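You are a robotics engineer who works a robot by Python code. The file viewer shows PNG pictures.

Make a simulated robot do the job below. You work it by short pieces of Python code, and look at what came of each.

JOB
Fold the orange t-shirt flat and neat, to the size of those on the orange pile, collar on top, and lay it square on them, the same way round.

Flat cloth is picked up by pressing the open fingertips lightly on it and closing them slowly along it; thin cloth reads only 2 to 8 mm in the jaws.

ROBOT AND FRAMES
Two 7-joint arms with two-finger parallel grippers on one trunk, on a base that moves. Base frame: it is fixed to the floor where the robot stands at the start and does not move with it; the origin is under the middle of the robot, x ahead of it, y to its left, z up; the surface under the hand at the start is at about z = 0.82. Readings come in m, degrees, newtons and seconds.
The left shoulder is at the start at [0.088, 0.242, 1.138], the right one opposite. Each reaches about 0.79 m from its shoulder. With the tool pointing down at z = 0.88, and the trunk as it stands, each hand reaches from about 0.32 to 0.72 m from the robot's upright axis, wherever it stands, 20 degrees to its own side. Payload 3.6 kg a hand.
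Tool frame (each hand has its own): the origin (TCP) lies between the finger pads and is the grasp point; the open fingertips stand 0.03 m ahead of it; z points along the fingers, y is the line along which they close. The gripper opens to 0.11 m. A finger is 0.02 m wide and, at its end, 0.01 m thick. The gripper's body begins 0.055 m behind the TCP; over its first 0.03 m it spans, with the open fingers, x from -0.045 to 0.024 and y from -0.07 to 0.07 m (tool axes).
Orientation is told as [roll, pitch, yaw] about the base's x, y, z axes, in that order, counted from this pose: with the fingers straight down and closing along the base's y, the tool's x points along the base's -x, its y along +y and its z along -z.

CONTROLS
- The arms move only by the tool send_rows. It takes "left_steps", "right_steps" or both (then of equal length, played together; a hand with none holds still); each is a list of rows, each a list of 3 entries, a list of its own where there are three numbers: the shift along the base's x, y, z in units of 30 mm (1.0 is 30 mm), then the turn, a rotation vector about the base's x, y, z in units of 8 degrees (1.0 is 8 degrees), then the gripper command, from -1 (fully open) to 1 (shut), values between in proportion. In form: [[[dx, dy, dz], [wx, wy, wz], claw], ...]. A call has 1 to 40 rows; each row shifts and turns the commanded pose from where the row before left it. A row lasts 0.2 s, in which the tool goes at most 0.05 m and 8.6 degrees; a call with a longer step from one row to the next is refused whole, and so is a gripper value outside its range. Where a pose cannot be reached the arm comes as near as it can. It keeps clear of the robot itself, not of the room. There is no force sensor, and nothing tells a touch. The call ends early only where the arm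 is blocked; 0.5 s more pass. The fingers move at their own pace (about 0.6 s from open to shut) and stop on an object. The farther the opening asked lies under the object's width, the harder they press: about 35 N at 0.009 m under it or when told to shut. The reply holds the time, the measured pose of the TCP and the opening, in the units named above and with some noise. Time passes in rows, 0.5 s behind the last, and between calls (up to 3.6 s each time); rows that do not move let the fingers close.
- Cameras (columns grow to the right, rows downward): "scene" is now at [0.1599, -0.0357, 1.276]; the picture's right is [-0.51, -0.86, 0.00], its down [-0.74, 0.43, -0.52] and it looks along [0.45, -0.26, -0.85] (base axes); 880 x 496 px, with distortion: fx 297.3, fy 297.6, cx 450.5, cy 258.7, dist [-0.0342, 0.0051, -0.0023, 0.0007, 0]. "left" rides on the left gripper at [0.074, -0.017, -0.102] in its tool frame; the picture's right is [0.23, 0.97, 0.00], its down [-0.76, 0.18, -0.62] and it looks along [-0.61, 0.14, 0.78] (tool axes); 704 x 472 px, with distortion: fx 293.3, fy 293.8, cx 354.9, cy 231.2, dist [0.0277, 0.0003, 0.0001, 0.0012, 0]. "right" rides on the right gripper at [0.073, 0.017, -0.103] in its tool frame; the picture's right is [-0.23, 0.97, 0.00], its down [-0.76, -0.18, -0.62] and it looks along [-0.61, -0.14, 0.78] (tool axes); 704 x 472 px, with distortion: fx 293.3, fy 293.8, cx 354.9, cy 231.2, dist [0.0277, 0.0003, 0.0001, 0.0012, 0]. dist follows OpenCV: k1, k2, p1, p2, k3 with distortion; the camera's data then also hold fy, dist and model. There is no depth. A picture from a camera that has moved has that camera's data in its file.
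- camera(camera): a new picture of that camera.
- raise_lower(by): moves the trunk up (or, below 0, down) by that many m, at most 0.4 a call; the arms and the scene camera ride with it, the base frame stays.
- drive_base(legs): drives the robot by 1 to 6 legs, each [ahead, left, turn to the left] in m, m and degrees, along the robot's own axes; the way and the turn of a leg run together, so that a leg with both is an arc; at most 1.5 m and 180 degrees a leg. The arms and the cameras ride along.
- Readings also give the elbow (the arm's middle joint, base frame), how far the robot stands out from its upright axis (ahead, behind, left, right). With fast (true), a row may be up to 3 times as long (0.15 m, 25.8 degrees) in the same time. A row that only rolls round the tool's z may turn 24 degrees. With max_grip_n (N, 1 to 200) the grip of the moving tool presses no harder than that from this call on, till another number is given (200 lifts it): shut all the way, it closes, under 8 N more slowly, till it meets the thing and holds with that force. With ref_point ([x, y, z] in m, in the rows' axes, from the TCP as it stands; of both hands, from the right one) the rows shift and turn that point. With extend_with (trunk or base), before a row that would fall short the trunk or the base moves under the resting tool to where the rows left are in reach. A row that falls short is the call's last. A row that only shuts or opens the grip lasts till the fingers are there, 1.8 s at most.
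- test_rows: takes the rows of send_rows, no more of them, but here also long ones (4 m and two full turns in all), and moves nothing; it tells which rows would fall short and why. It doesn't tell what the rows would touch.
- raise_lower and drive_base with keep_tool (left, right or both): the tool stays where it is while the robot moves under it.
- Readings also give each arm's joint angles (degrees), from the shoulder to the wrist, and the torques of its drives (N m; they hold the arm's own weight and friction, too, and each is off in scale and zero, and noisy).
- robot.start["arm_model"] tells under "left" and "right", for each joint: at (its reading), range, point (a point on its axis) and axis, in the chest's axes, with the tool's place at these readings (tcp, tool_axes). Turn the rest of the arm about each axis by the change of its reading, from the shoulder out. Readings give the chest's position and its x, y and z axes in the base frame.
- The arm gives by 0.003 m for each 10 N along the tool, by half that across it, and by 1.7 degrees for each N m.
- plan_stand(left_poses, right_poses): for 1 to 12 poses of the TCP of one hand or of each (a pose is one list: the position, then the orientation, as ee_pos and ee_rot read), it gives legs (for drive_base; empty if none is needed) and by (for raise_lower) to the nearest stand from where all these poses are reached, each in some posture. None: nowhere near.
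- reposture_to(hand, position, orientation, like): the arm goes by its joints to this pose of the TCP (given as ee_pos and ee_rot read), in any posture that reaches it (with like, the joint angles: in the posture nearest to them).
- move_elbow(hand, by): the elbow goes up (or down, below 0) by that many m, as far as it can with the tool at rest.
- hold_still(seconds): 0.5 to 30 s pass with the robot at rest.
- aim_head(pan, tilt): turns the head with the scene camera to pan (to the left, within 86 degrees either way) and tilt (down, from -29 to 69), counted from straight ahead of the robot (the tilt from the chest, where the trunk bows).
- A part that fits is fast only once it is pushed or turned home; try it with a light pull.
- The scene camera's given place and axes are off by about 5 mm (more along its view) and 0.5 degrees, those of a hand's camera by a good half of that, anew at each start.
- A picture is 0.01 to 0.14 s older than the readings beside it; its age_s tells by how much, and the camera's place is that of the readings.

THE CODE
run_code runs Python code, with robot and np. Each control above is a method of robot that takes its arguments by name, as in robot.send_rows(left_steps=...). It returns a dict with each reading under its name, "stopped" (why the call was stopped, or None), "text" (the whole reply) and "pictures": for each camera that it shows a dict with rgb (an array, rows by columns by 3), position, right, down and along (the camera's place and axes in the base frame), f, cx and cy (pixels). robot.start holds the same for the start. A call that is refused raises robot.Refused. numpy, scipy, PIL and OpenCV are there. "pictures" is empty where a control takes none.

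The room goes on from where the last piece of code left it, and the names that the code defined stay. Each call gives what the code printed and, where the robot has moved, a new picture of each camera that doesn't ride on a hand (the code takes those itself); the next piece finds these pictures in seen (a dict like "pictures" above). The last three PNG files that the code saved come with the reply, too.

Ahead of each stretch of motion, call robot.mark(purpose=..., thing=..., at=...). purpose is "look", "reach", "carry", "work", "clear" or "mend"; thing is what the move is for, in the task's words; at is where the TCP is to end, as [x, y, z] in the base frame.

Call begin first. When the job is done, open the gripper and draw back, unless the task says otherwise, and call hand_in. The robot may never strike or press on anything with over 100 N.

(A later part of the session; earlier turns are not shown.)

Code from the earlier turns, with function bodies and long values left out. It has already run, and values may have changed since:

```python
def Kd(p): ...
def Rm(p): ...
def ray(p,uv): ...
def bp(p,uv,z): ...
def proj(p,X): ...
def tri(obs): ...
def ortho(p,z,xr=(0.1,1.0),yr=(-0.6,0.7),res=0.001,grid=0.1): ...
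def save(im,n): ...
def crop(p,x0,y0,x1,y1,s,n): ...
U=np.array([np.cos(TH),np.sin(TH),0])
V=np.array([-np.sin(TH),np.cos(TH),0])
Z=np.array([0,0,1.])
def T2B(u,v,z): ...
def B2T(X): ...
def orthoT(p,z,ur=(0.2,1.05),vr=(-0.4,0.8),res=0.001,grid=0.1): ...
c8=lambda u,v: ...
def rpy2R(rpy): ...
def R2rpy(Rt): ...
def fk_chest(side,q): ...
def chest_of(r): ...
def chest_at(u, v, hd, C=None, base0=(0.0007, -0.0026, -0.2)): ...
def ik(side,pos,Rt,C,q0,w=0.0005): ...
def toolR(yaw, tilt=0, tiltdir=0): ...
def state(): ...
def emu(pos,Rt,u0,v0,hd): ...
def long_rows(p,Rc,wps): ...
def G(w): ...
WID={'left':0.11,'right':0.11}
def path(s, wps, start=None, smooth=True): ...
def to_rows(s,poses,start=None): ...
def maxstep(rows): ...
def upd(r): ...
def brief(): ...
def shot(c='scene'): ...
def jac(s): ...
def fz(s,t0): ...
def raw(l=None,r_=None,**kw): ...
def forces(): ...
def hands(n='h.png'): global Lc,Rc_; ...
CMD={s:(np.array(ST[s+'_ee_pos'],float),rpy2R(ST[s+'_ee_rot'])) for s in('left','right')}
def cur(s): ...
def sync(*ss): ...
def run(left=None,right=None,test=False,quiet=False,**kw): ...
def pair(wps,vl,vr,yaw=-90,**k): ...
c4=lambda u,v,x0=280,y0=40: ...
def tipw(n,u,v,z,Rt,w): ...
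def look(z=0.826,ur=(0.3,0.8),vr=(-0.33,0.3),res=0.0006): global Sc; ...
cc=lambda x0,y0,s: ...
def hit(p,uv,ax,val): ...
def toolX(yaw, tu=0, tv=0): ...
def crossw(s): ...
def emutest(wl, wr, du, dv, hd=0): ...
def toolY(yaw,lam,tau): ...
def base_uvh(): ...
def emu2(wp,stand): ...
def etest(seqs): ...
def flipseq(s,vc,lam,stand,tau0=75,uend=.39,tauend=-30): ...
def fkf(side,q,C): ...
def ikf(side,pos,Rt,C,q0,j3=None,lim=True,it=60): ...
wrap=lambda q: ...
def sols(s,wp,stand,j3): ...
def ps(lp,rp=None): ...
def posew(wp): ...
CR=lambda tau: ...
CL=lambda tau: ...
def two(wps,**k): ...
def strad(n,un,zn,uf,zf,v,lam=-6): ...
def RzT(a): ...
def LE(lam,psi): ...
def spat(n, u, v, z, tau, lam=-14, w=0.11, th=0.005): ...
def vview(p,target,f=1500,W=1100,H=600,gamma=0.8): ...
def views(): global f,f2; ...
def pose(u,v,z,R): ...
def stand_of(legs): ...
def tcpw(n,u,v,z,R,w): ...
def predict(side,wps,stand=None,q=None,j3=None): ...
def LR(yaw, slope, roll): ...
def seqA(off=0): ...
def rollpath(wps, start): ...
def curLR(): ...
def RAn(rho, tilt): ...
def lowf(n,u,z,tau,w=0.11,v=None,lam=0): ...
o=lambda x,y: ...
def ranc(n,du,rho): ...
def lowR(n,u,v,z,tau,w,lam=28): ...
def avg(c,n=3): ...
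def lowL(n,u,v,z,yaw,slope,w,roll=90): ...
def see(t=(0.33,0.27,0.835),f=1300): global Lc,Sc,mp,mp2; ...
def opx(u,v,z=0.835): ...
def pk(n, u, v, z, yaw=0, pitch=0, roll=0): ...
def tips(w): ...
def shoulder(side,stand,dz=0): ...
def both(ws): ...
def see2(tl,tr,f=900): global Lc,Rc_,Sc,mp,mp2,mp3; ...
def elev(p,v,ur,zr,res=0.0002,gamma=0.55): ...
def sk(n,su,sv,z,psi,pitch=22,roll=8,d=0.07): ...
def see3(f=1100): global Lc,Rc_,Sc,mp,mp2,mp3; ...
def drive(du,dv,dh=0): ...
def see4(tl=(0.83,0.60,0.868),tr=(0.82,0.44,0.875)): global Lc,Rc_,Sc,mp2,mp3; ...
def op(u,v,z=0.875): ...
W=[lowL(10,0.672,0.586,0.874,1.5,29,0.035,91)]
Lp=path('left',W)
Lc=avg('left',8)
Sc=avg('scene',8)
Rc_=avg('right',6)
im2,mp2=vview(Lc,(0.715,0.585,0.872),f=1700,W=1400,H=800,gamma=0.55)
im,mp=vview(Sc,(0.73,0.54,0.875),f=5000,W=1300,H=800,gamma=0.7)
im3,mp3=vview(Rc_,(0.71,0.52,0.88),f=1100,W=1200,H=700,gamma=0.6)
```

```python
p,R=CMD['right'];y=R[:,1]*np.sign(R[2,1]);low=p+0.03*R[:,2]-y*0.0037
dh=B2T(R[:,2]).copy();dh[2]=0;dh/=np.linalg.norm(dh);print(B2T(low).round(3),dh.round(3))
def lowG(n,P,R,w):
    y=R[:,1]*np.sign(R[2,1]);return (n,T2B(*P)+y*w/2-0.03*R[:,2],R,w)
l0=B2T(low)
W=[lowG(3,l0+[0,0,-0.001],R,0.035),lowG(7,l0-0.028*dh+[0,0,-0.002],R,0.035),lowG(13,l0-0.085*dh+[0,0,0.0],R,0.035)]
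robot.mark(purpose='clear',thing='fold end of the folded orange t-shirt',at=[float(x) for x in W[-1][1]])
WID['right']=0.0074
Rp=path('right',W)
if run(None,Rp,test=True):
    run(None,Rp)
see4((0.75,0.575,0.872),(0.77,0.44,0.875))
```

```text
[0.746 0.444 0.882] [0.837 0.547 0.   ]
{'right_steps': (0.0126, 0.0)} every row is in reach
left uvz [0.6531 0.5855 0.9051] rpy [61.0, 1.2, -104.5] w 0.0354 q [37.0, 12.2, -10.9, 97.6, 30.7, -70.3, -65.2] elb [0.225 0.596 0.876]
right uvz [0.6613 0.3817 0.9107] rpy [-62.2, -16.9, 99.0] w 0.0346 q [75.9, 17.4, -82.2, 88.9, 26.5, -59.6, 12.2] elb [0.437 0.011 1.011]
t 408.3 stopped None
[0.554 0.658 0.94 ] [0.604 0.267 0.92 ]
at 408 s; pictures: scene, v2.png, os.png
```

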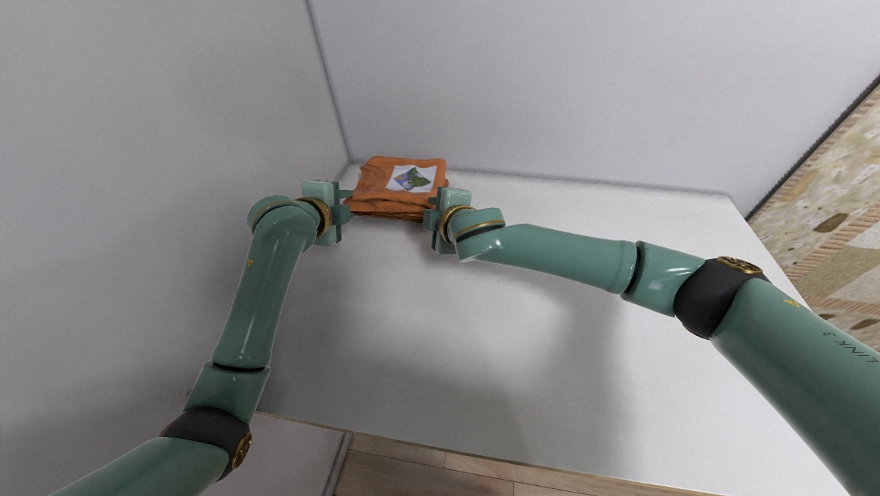

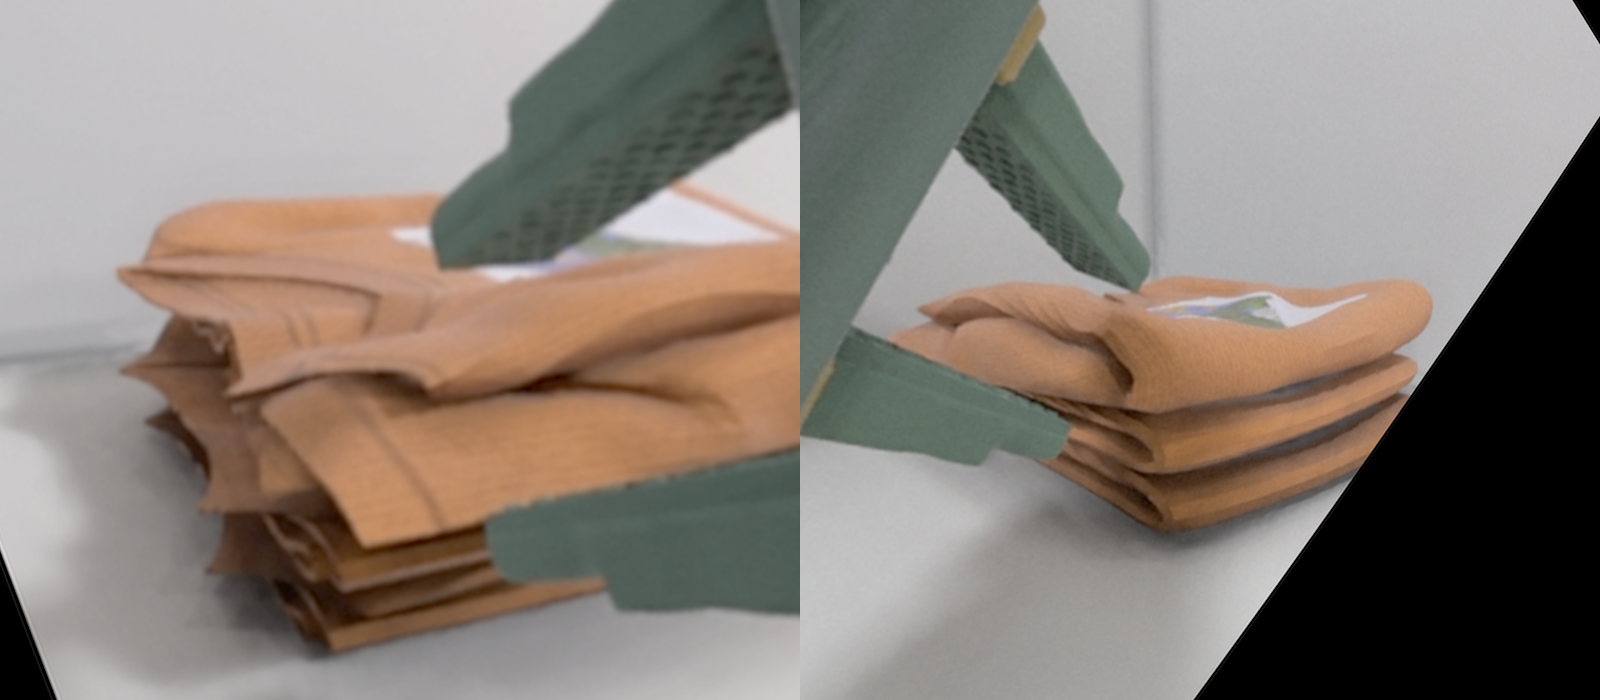

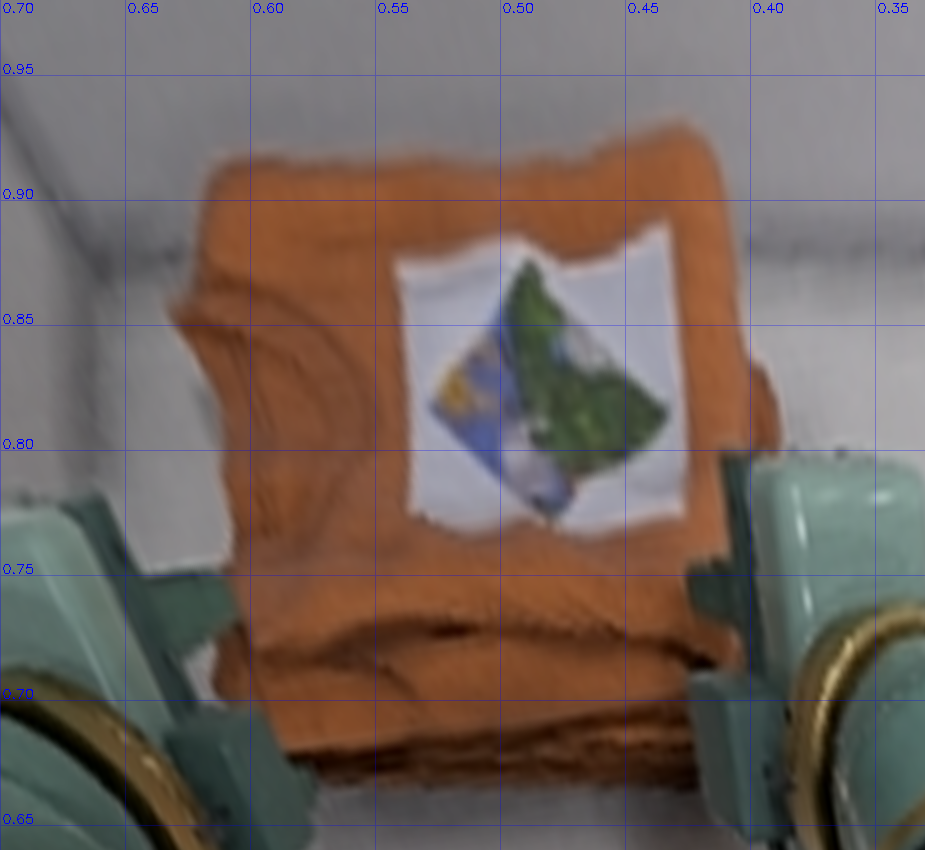

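```python
Lc=avg('left',8);Sc=avg('scene',8);Rc_=avg('right',8)
im2,mp2=vview(Lc,(0.73,0.56,0.868),f=1400,W=1400,H=750,gamma=0.6)
save(im2,'v2.png')
im,mp=vview(Sc,(0.78,0.51,0.865),f=3900,W=1400,H=750,gamma=0.75);save(im,'v.png')
im3,mp3=vview(Rc_,(0.765,0.45,0.865),f=1400,W=1400,H=750,gamma=0.6)
save(im3,'v3.png')
```

```text
at 408 s; pictures: v2.png, v.png, v3.png
```

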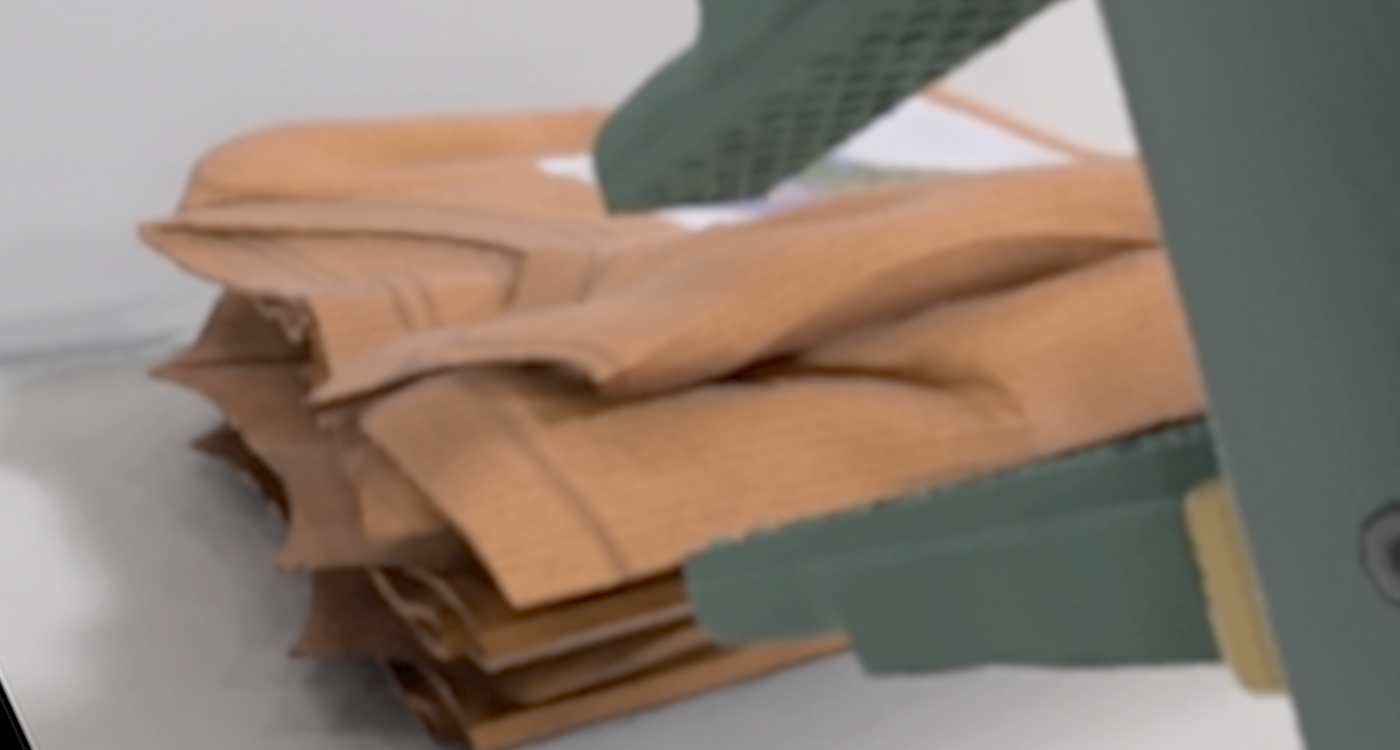

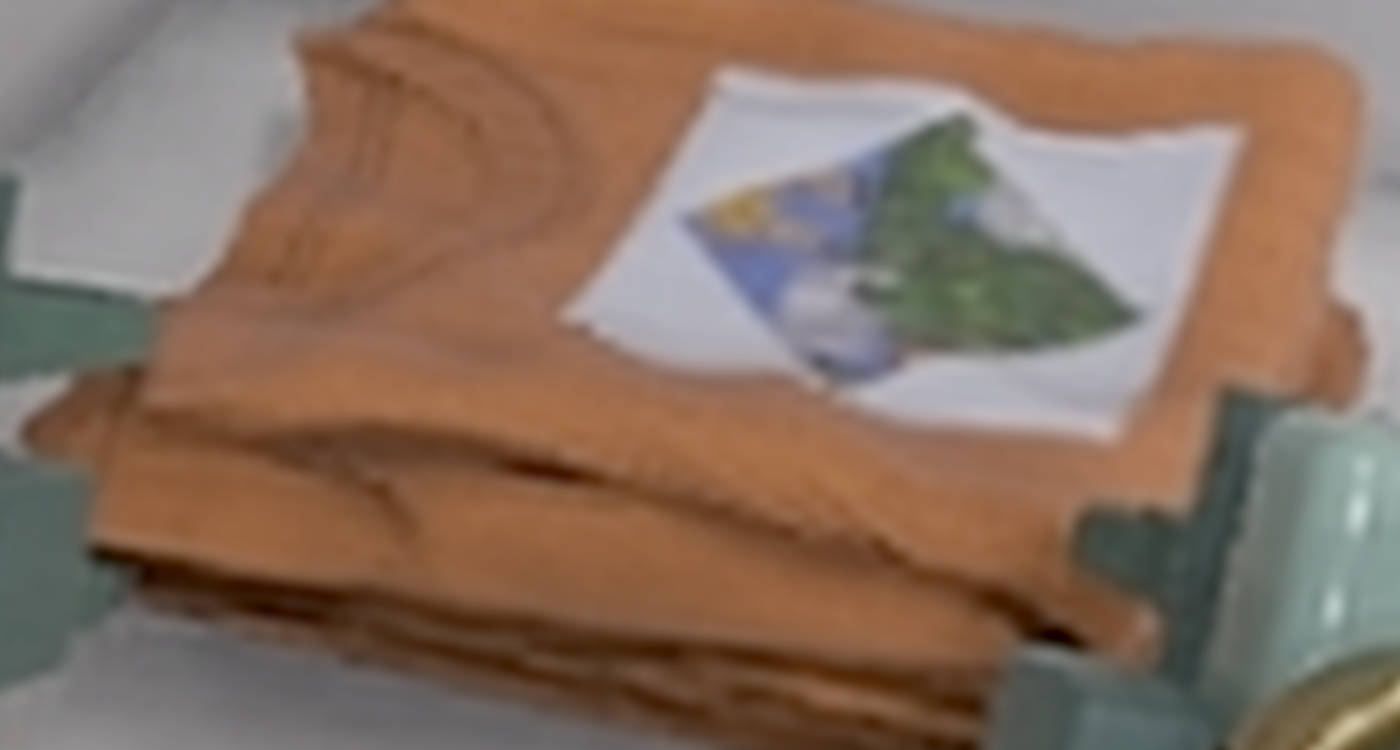

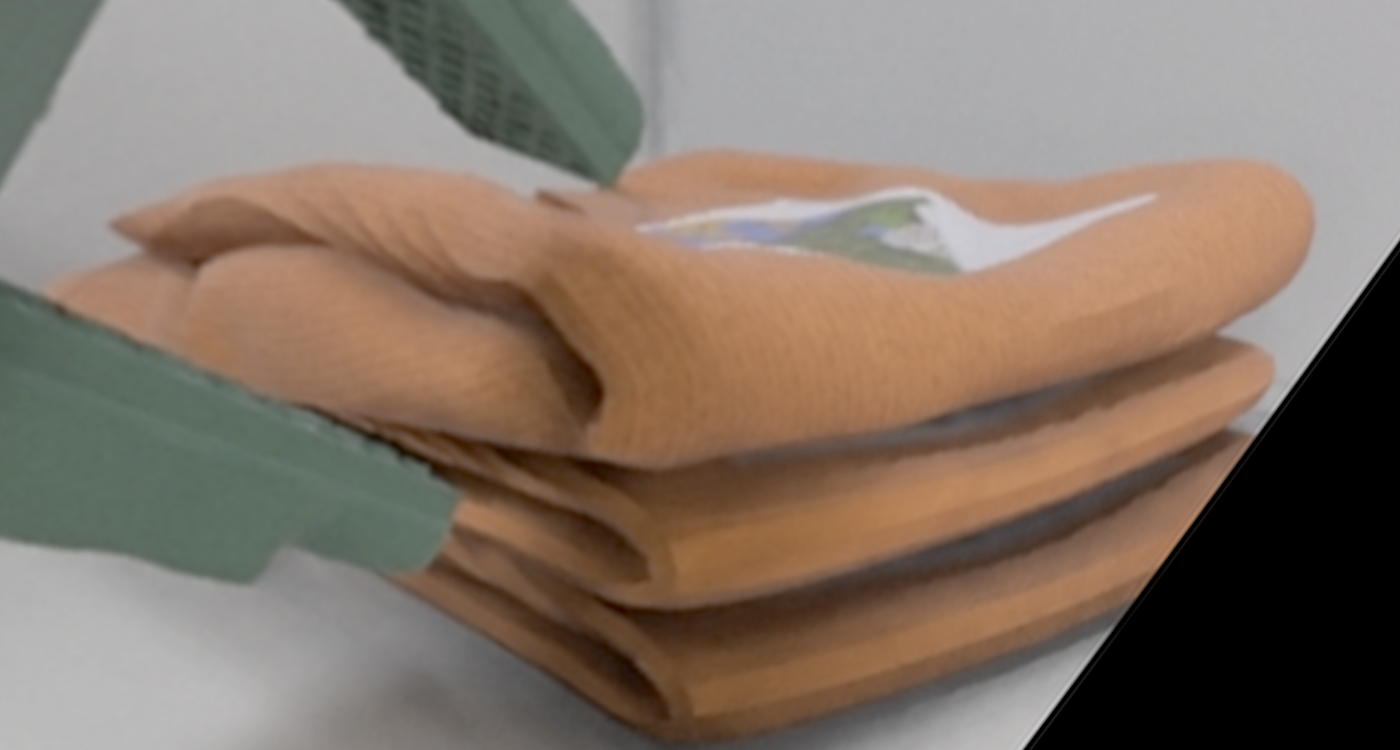

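```python
def T3(k,obs):
    X,e=tri(obs);print(k,B2T(X).round(3),np.round(e,4));return B2T(X)
T3('print far-spine',[(Sc,mp(1245,127)),(Rc_,mp3(1157,195)),(Lc,mp2(918,96))])
T3('print far-collar',[(Sc,mp(720,68)),(Lc,mp2(538,163)),(Rc_,mp3(638,229))])
T3('collar far tip',[(Sc,mp(292,42)),(Lc,mp2(138,230)),(Rc_,mp3(537,192))])
T3('print ridge',[(Sc,mp(955,88)),(Rc_,mp3(910,188))])
T3('upper near shoulder',[(Sc,mp(140,410)),(Lc,mp2(600,380)),(Rc_,mp3(110,222))])
T3('lower corner',[(Sc,mp(85,542)),(Lc,mp2(515,607))])
T3('crease end',[(Sc,mp(415,530)),(Lc,mp2(1020,418))])
T3('near spine corner',[(Sc,mp(1075,640)),(Rc_,mp3(590,390))])
T3('near ridge',[(Sc,mp(540,420)),(Lc,mp2(1050,170))])
for k,b in [('my far corner',(1313,225)),('top corner',(1250,160)),('pile far corner',(1274,372)),('my near bottom',(650,468)),('my near top',(560,215)),('pile near corner',(665,560)),('pile near bottom',(650,608)),('mid top',(960,275)),('mid bottom',(960,400))]:
    print(k,hit(Rc_,mp3(*b),1,0.412).round(3),hit(Rc_,mp3(*b),1,0.42).round(3))
```

```text
print far-spine [0.861 0.422 0.89 ] [0.0049 0.0042 0.0069]
print far-collar [0.837 0.539 0.884] [0.0151 0.0037 0.0125]
collar far tip [0.849 0.626 0.877] [0.0042 0.0048 0.0043]
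print ridge [0.863 0.486 0.889] [0.0008 0.0008]
upper near shoulder [0.709 0.589 0.882] [0.0025 0.0039 0.0035]
lower corner [0.702 0.602 0.853] [0.0006 0.0006]
crease end [0.695 0.531 0.873] [0.0063 0.0063]
near spine corner [0.714 0.416 0.876] [0.0004 0.0004]
near ridge [0.709 0.512 0.899] [0.0008 0.0008]
my far corner [0.916 0.412 0.883] [0.933 0.42  0.881]
top corner [0.884 0.412 0.899] [0.9   0.42  0.898]
pile far corner [0.904 0.412 0.851] [0.92  0.42  0.847]
my near bottom [0.722 0.412 0.865] [0.729 0.42  0.862]
my near top [0.708 0.412 0.901] [0.714 0.42  0.9  ]
pile near corner [0.725 0.412 0.85 ] [0.731 0.42  0.847]
pile near bottom [0.722 0.412 0.844] [0.728 0.42  0.84 ]
mid top [0.789 0.412 0.885] [0.8   0.42  0.883]
mid bottom [0.791 0.412 0.863] [0.801 0.42  0.86 ]
at 408 s; pictures: none, as the robot has not moved
```

```python
for k,b,vs in [('lower nose',(188,305),(0.49,0.51,0.53)),('dog-ear',(45,290),(0.57,0.59,0.61)),('upper nose',(205,205),(0.49,0.51,0.53)),('ridge',(330,162),(0.51,0.53,0.55)),('pile near',(460,500),(0.43,0.45))]:
    print(k,[hit(Rc_,mp3(*b),1,v).round(3) for v in vs])
for b in [(85,545),(250,572),(400,598),(560,615),(700,632),(850,648),(990,662)]:
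    print(b,hit(Sc,mp(*b),2,0.858).round(3),hit(Sc,mp(*b),2,0.866).round(3))
for b in [(630,578),(800,520),(1000,465),(1200,410)]:
    print('L',b,hit(Lc,mp2(*b),2,0.858).round(3),hit(Lc,mp2(*b),2,0.866).round(3))
print('pile corner',hit(Lc,mp2(490,670),2,0.841).round(3),hit(Lc,mp2(480,745),2,0.822).round(3),hit(Lc,mp2(840,638),2,0.823).round(3))
```

```text
lower nose [array([0.69 , 0.49 , 0.881]), array([0.697, 0.51 , 0.878]), array([0.705, 0.53 , 0.874])]
dog-ear [array([0.691, 0.57 , 0.874]), array([0.697, 0.59 , 0.871]), array([0.703, 0.61 , 0.867])]
upper nose [array([0.694, 0.49 , 0.897]), array([0.702, 0.51 , 0.895]), array([0.71 , 0.53 , 0.893])]
ridge [array([0.726, 0.51 , 0.901]), array([0.736, 0.53 , 0.9  ]), array([0.746, 0.55 , 0.898])]
pile near [array([0.702, 0.43 , 0.86 ]), array([0.715, 0.45 , 0.852])]
(85, 545) [0.697 0.599 0.858] [0.688 0.593 0.866]
(250, 572) [0.701 0.567 0.858] [0.692 0.562 0.866]
(400, 598) [0.704 0.538 0.858] [0.694 0.534 0.866]
(560, 615) [0.71  0.51  0.858] [0.7   0.505 0.866]
(700, 632) [0.714 0.484 0.858] [0.705 0.481 0.866]
(850, 648) [0.719 0.458 0.858] [0.71  0.455 0.866]
(990, 662) [0.725 0.434 0.858] [0.715 0.431 0.866]
L (630, 578) [0.693 0.59  0.858] [0.68  0.597 0.866]
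L (800, 520) [0.697 0.563 0.858] [0.683 0.572 0.866]
L (1000, 465) [0.698 0.527 0.858] [0.684 0.54  0.866]
L (1200, 410) [0.7   0.484 0.858] [0.686 0.5   0.866]
pile corner [0.708 0.604 0.841] [0.719 0.602 0.822] [0.718 0.541 0.823]
at 408 s; pictures: none, as the robot has not moved
```

```python
pl,Rl=CMD['left'];pr,Rr=CMD['right']
WL=[(3,pl-0.02*U+0.015*Z-0.005*V,Rl,0.05),(9,pl-0.06*U+0.10*Z-0.04*V,Rl,0.11)]
WR=[(3,pr-0.02*U+0.015*Z-0.015*V,Rr,0.05),(9,pr-0.07*U+0.10*Z-0.08*V,Rr,0.11)]
predict('left',WL)
robot.mark(purpose='clear',thing='orange pile with the folded t-shirt on it',at=[float(x) for x in WL[-1][1]])
Lp,Rp=path('left',WL),path('right',WR)
if run(Lp,Rp,test=True):
    run(Lp,Rp)
Lc=avg('left',6);Sc=avg('scene',6);Rc_=avg('right',6)
S1=(Lc,Sc,Rc_)
im2,mp2=vview(Lc,(0.78,0.53,0.868),f=1100,W=800,H=650,gamma=0.7)
im3,mp3=vview(Rc_,(0.78,0.50,0.868),f=1100,W=800,H=650,gamma=0.7)
save(np.hstack([im2,im3]),'v2.png')
im,mp=vview(Sc,(0.79,0.51,0.865),f=3200,W=1300,H=750,gamma=0.75);save(im,'v.png')
```

```text
left [0.634 0.58  0.919] [ 35.  12. -10. 104.  32. -76. -63.] 0.0 [0.216 0.594 0.869]
left [0.594 0.545 1.004] [  39.    6.   -9.  119.   38. -102.  -53.] 0.0 [0.241 0.566 0.876]
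{'left_steps': (0.0228, 0.0), 'right_steps': (0.0268, 0.0)} every row is in reach
left uvz [0.5936 0.5449 1.0046] rpy [61.1, 1.0, -104.5] w 0.11 q [38.9, 6.0, -9.0, 119.2, 38.2, -101.8, -52.9] elb [0.241 0.565 0.877]
right uvz [0.5918 0.3015 1.0107] rpy [-62.1, -16.5, 99.1] w 0.1096 q [81.0, 34.2, -76.0, 120.7, 44.2, -80.7, 16.9] elb [ 0.431 -0.076  1.051]
t 410.7 stopped None
at 411 s; pictures: scene, v2.png, v.png
```

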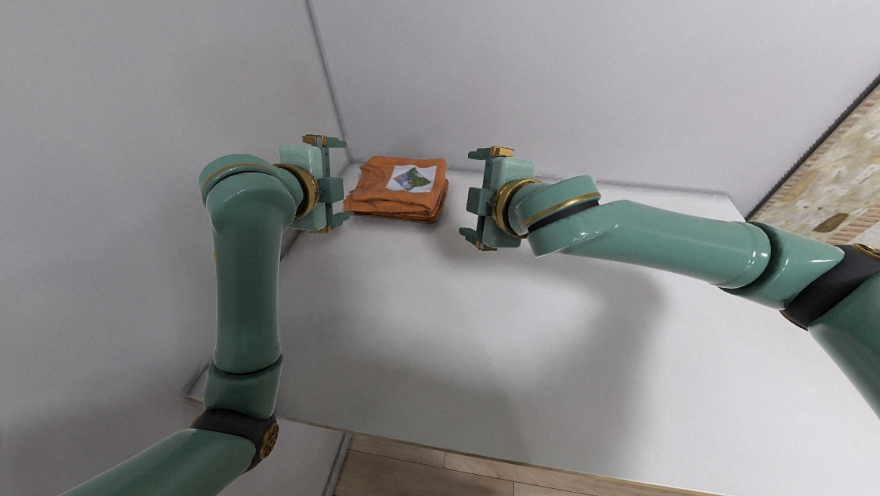

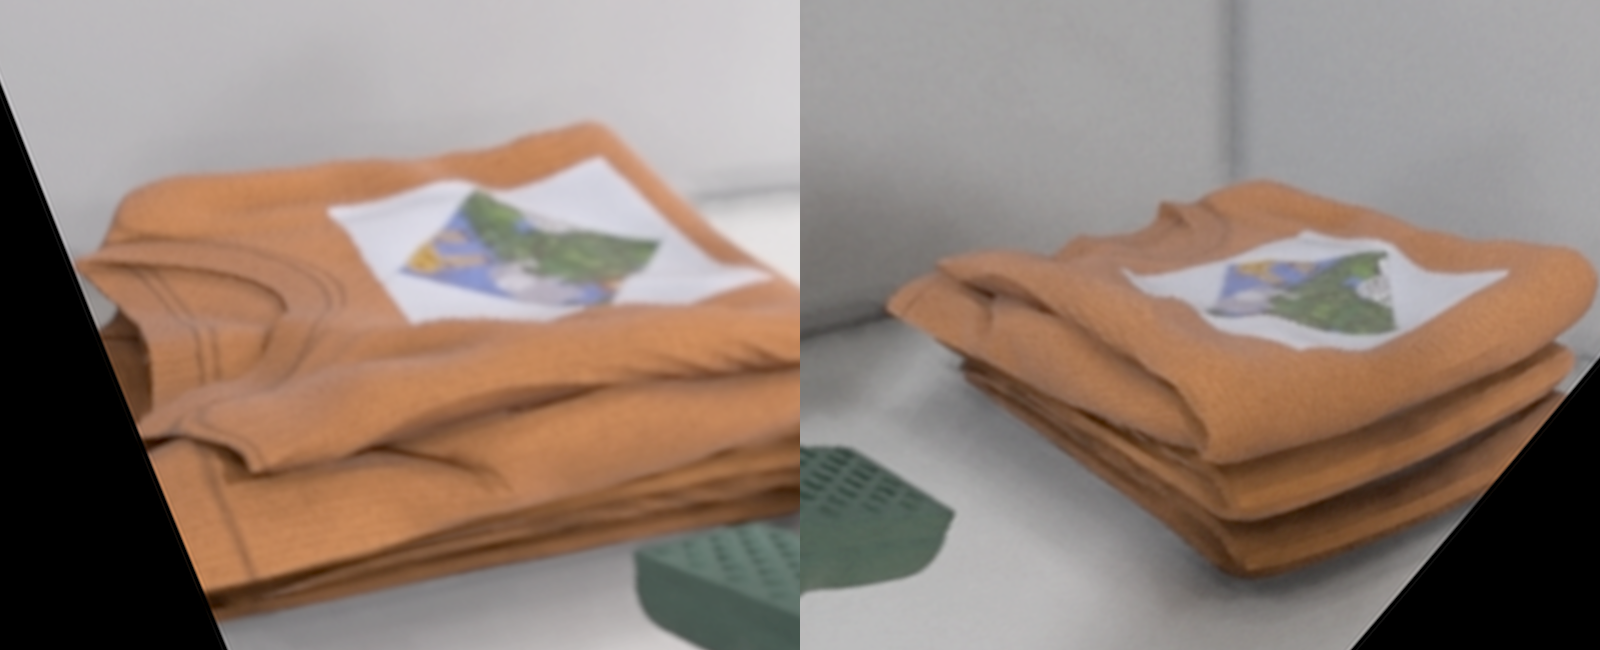

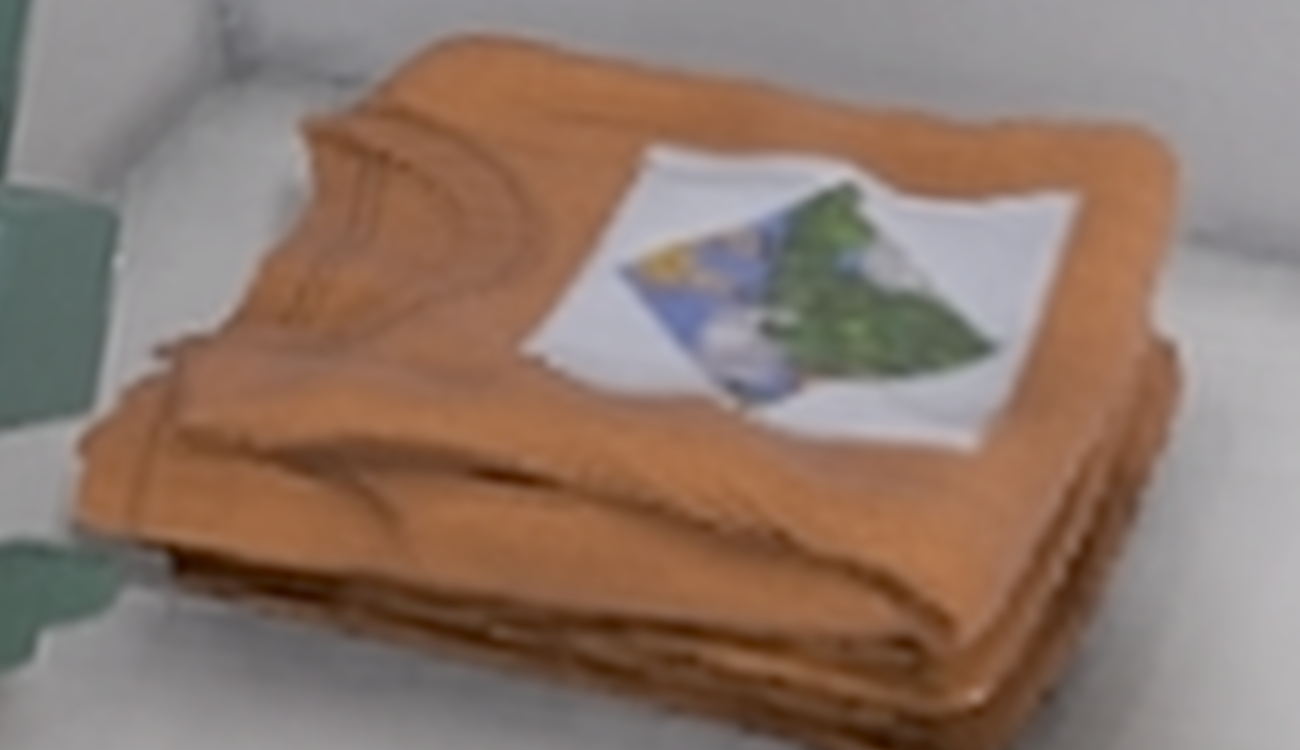

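```python
T3('lower hem corner',[(Sc,mp(76,518)),(Rc_,mp3(88,308))])
T3('lower hem bulge',[(Sc,mp(80,440)),(Rc_,mp3(92,295))])
T3('collar far tip',[(Sc,mp(303,123)),(Rc_,mp3(362,204))])
T3('upper near shoulder',[(Sc,mp(178,428)),(Rc_,mp3(137,265)),(Lc,mp2(256,468))])
T3('print far-spine',[(Sc,mp(1082,191)),(Rc_,mp3(708,270)),(Lc,mp2(601,157))])
T3('print far-collar',[(Sc,mp(648,147)),(Rc_,mp3(505,231)),(Lc,mp2(328,208))])
T3('print near-collar',[(Sc,mp(521,349)),(Rc_,mp3(322,269)),(Lc,mp2(415,323))])
T3('far spine corner',[(Sc,mp(1155,135)),(Lc,mp2(595,122))])
T3('near spine corner',[(Sc,mp(955,640)),(Rc_,mp3(412,440))])
T3('pile near spine corner',[(Sc,mp(975,695)),(Rc_,mp3(432,495))])
r=robot.hold_still(seconds=4);upd(r)
Lc2=avg('left',6);Sc2=avg('scene',6);Rc2=avg('right',6)
a=vview(Rc_,(0.78,0.50,0.868),f=1100,W=800,H=650,gamma=0.7)[0];b=vview(Rc2,(0.78,0.50,0.868),f=1100,W=800,H=650,gamma=0.7)[0]
save(np.hstack([a,b]),'v2.png')
save(vview(Sc2,(0.79,0.51,0.865),f=3200,W=1300,H=750,gamma=0.75)[0],'v.png')
```

```text
lower hem corner [0.7   0.614 0.859] [0.0012 0.0012]
lower hem bulge [0.708 0.617 0.868] [0.0047 0.0047]
collar far tip [0.858 0.633 0.875] [0.0019 0.0019]
upper near shoulder [0.711 0.59  0.881] [0.0022 0.0039 0.0043]
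print far-spine [0.863 0.424 0.889] [0.0038 0.0047 0.0077]
print far-collar [0.864 0.535 0.879] [0.004  0.0046 0.0063]
print near-collar [0.763 0.531 0.883] [0.0009 0.0035 0.0043]
far spine corner [0.889 0.414 0.891] [0.0051 0.0051]
near spine corner [0.715 0.413 0.872] [0.002 0.002]
pile near spine corner [0.72  0.409 0.854] [0.0016 0.0016]
at 415 s; pictures: scene, v2.png, v.png
```

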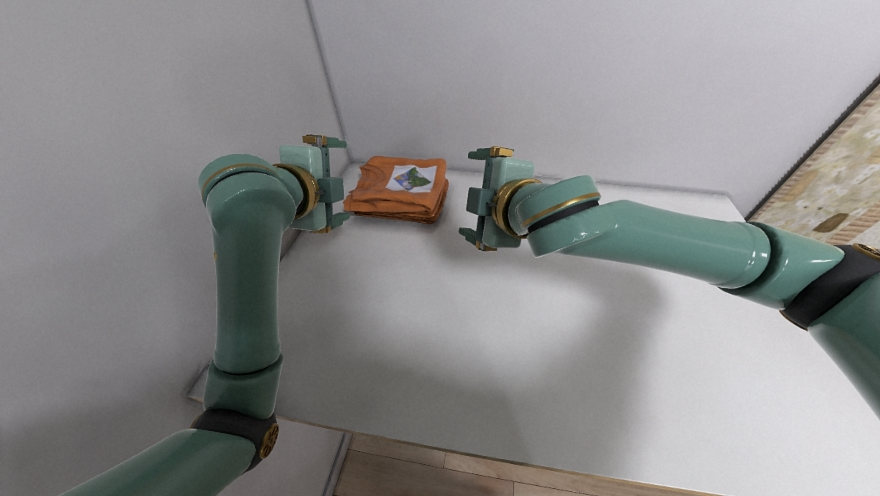

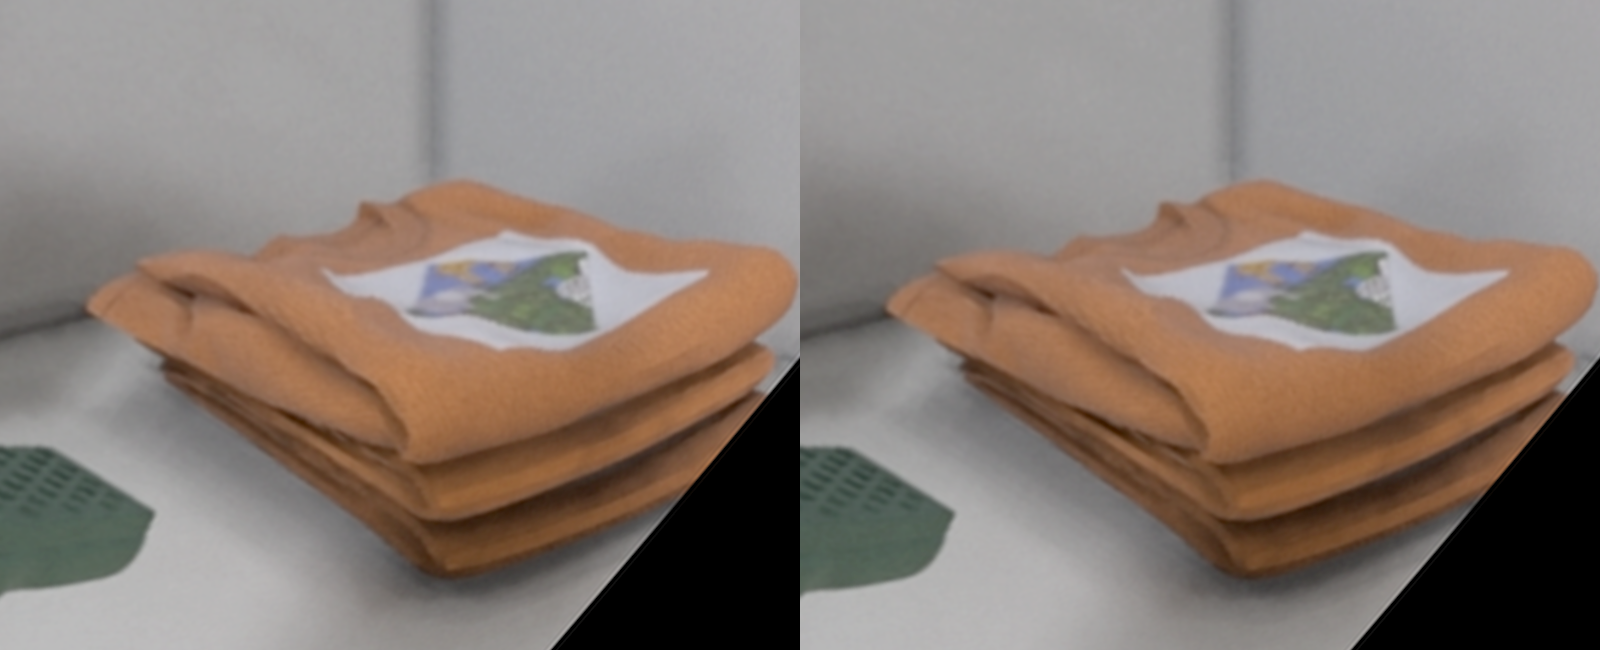

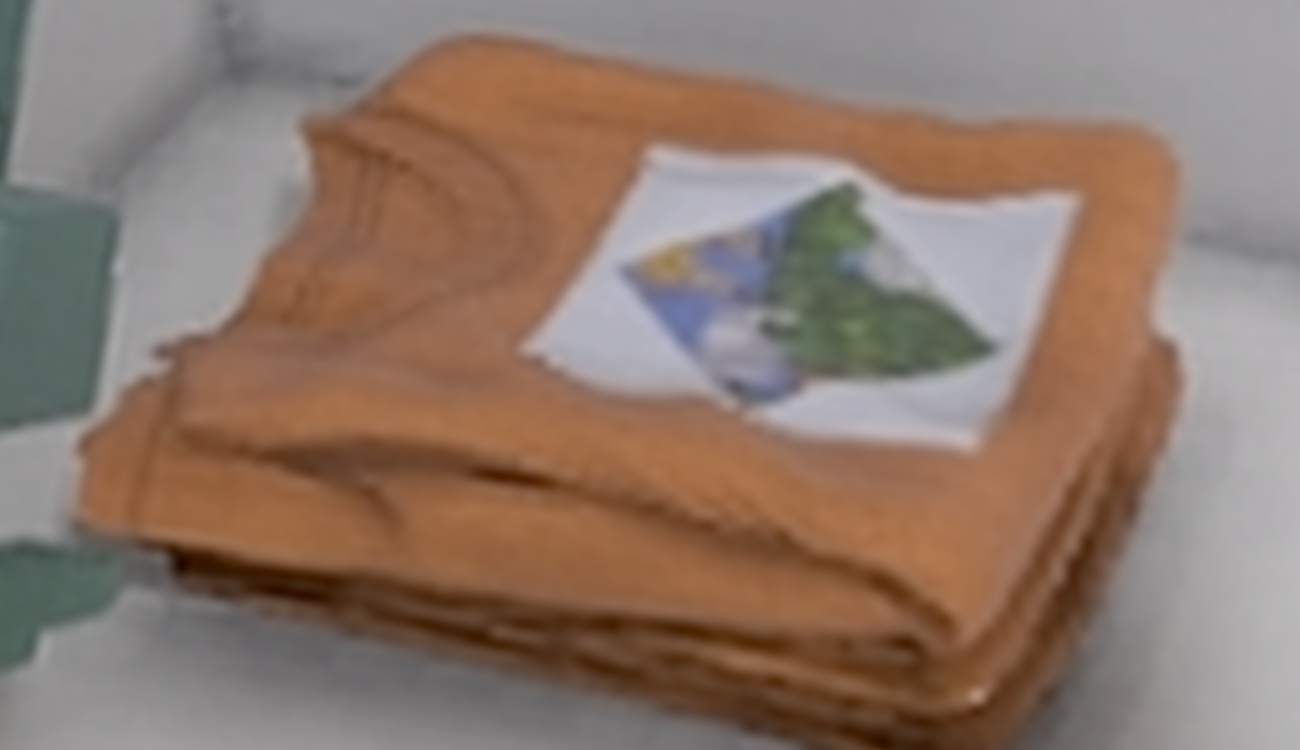

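Request:
hand_in()

```text
Handed in.
```

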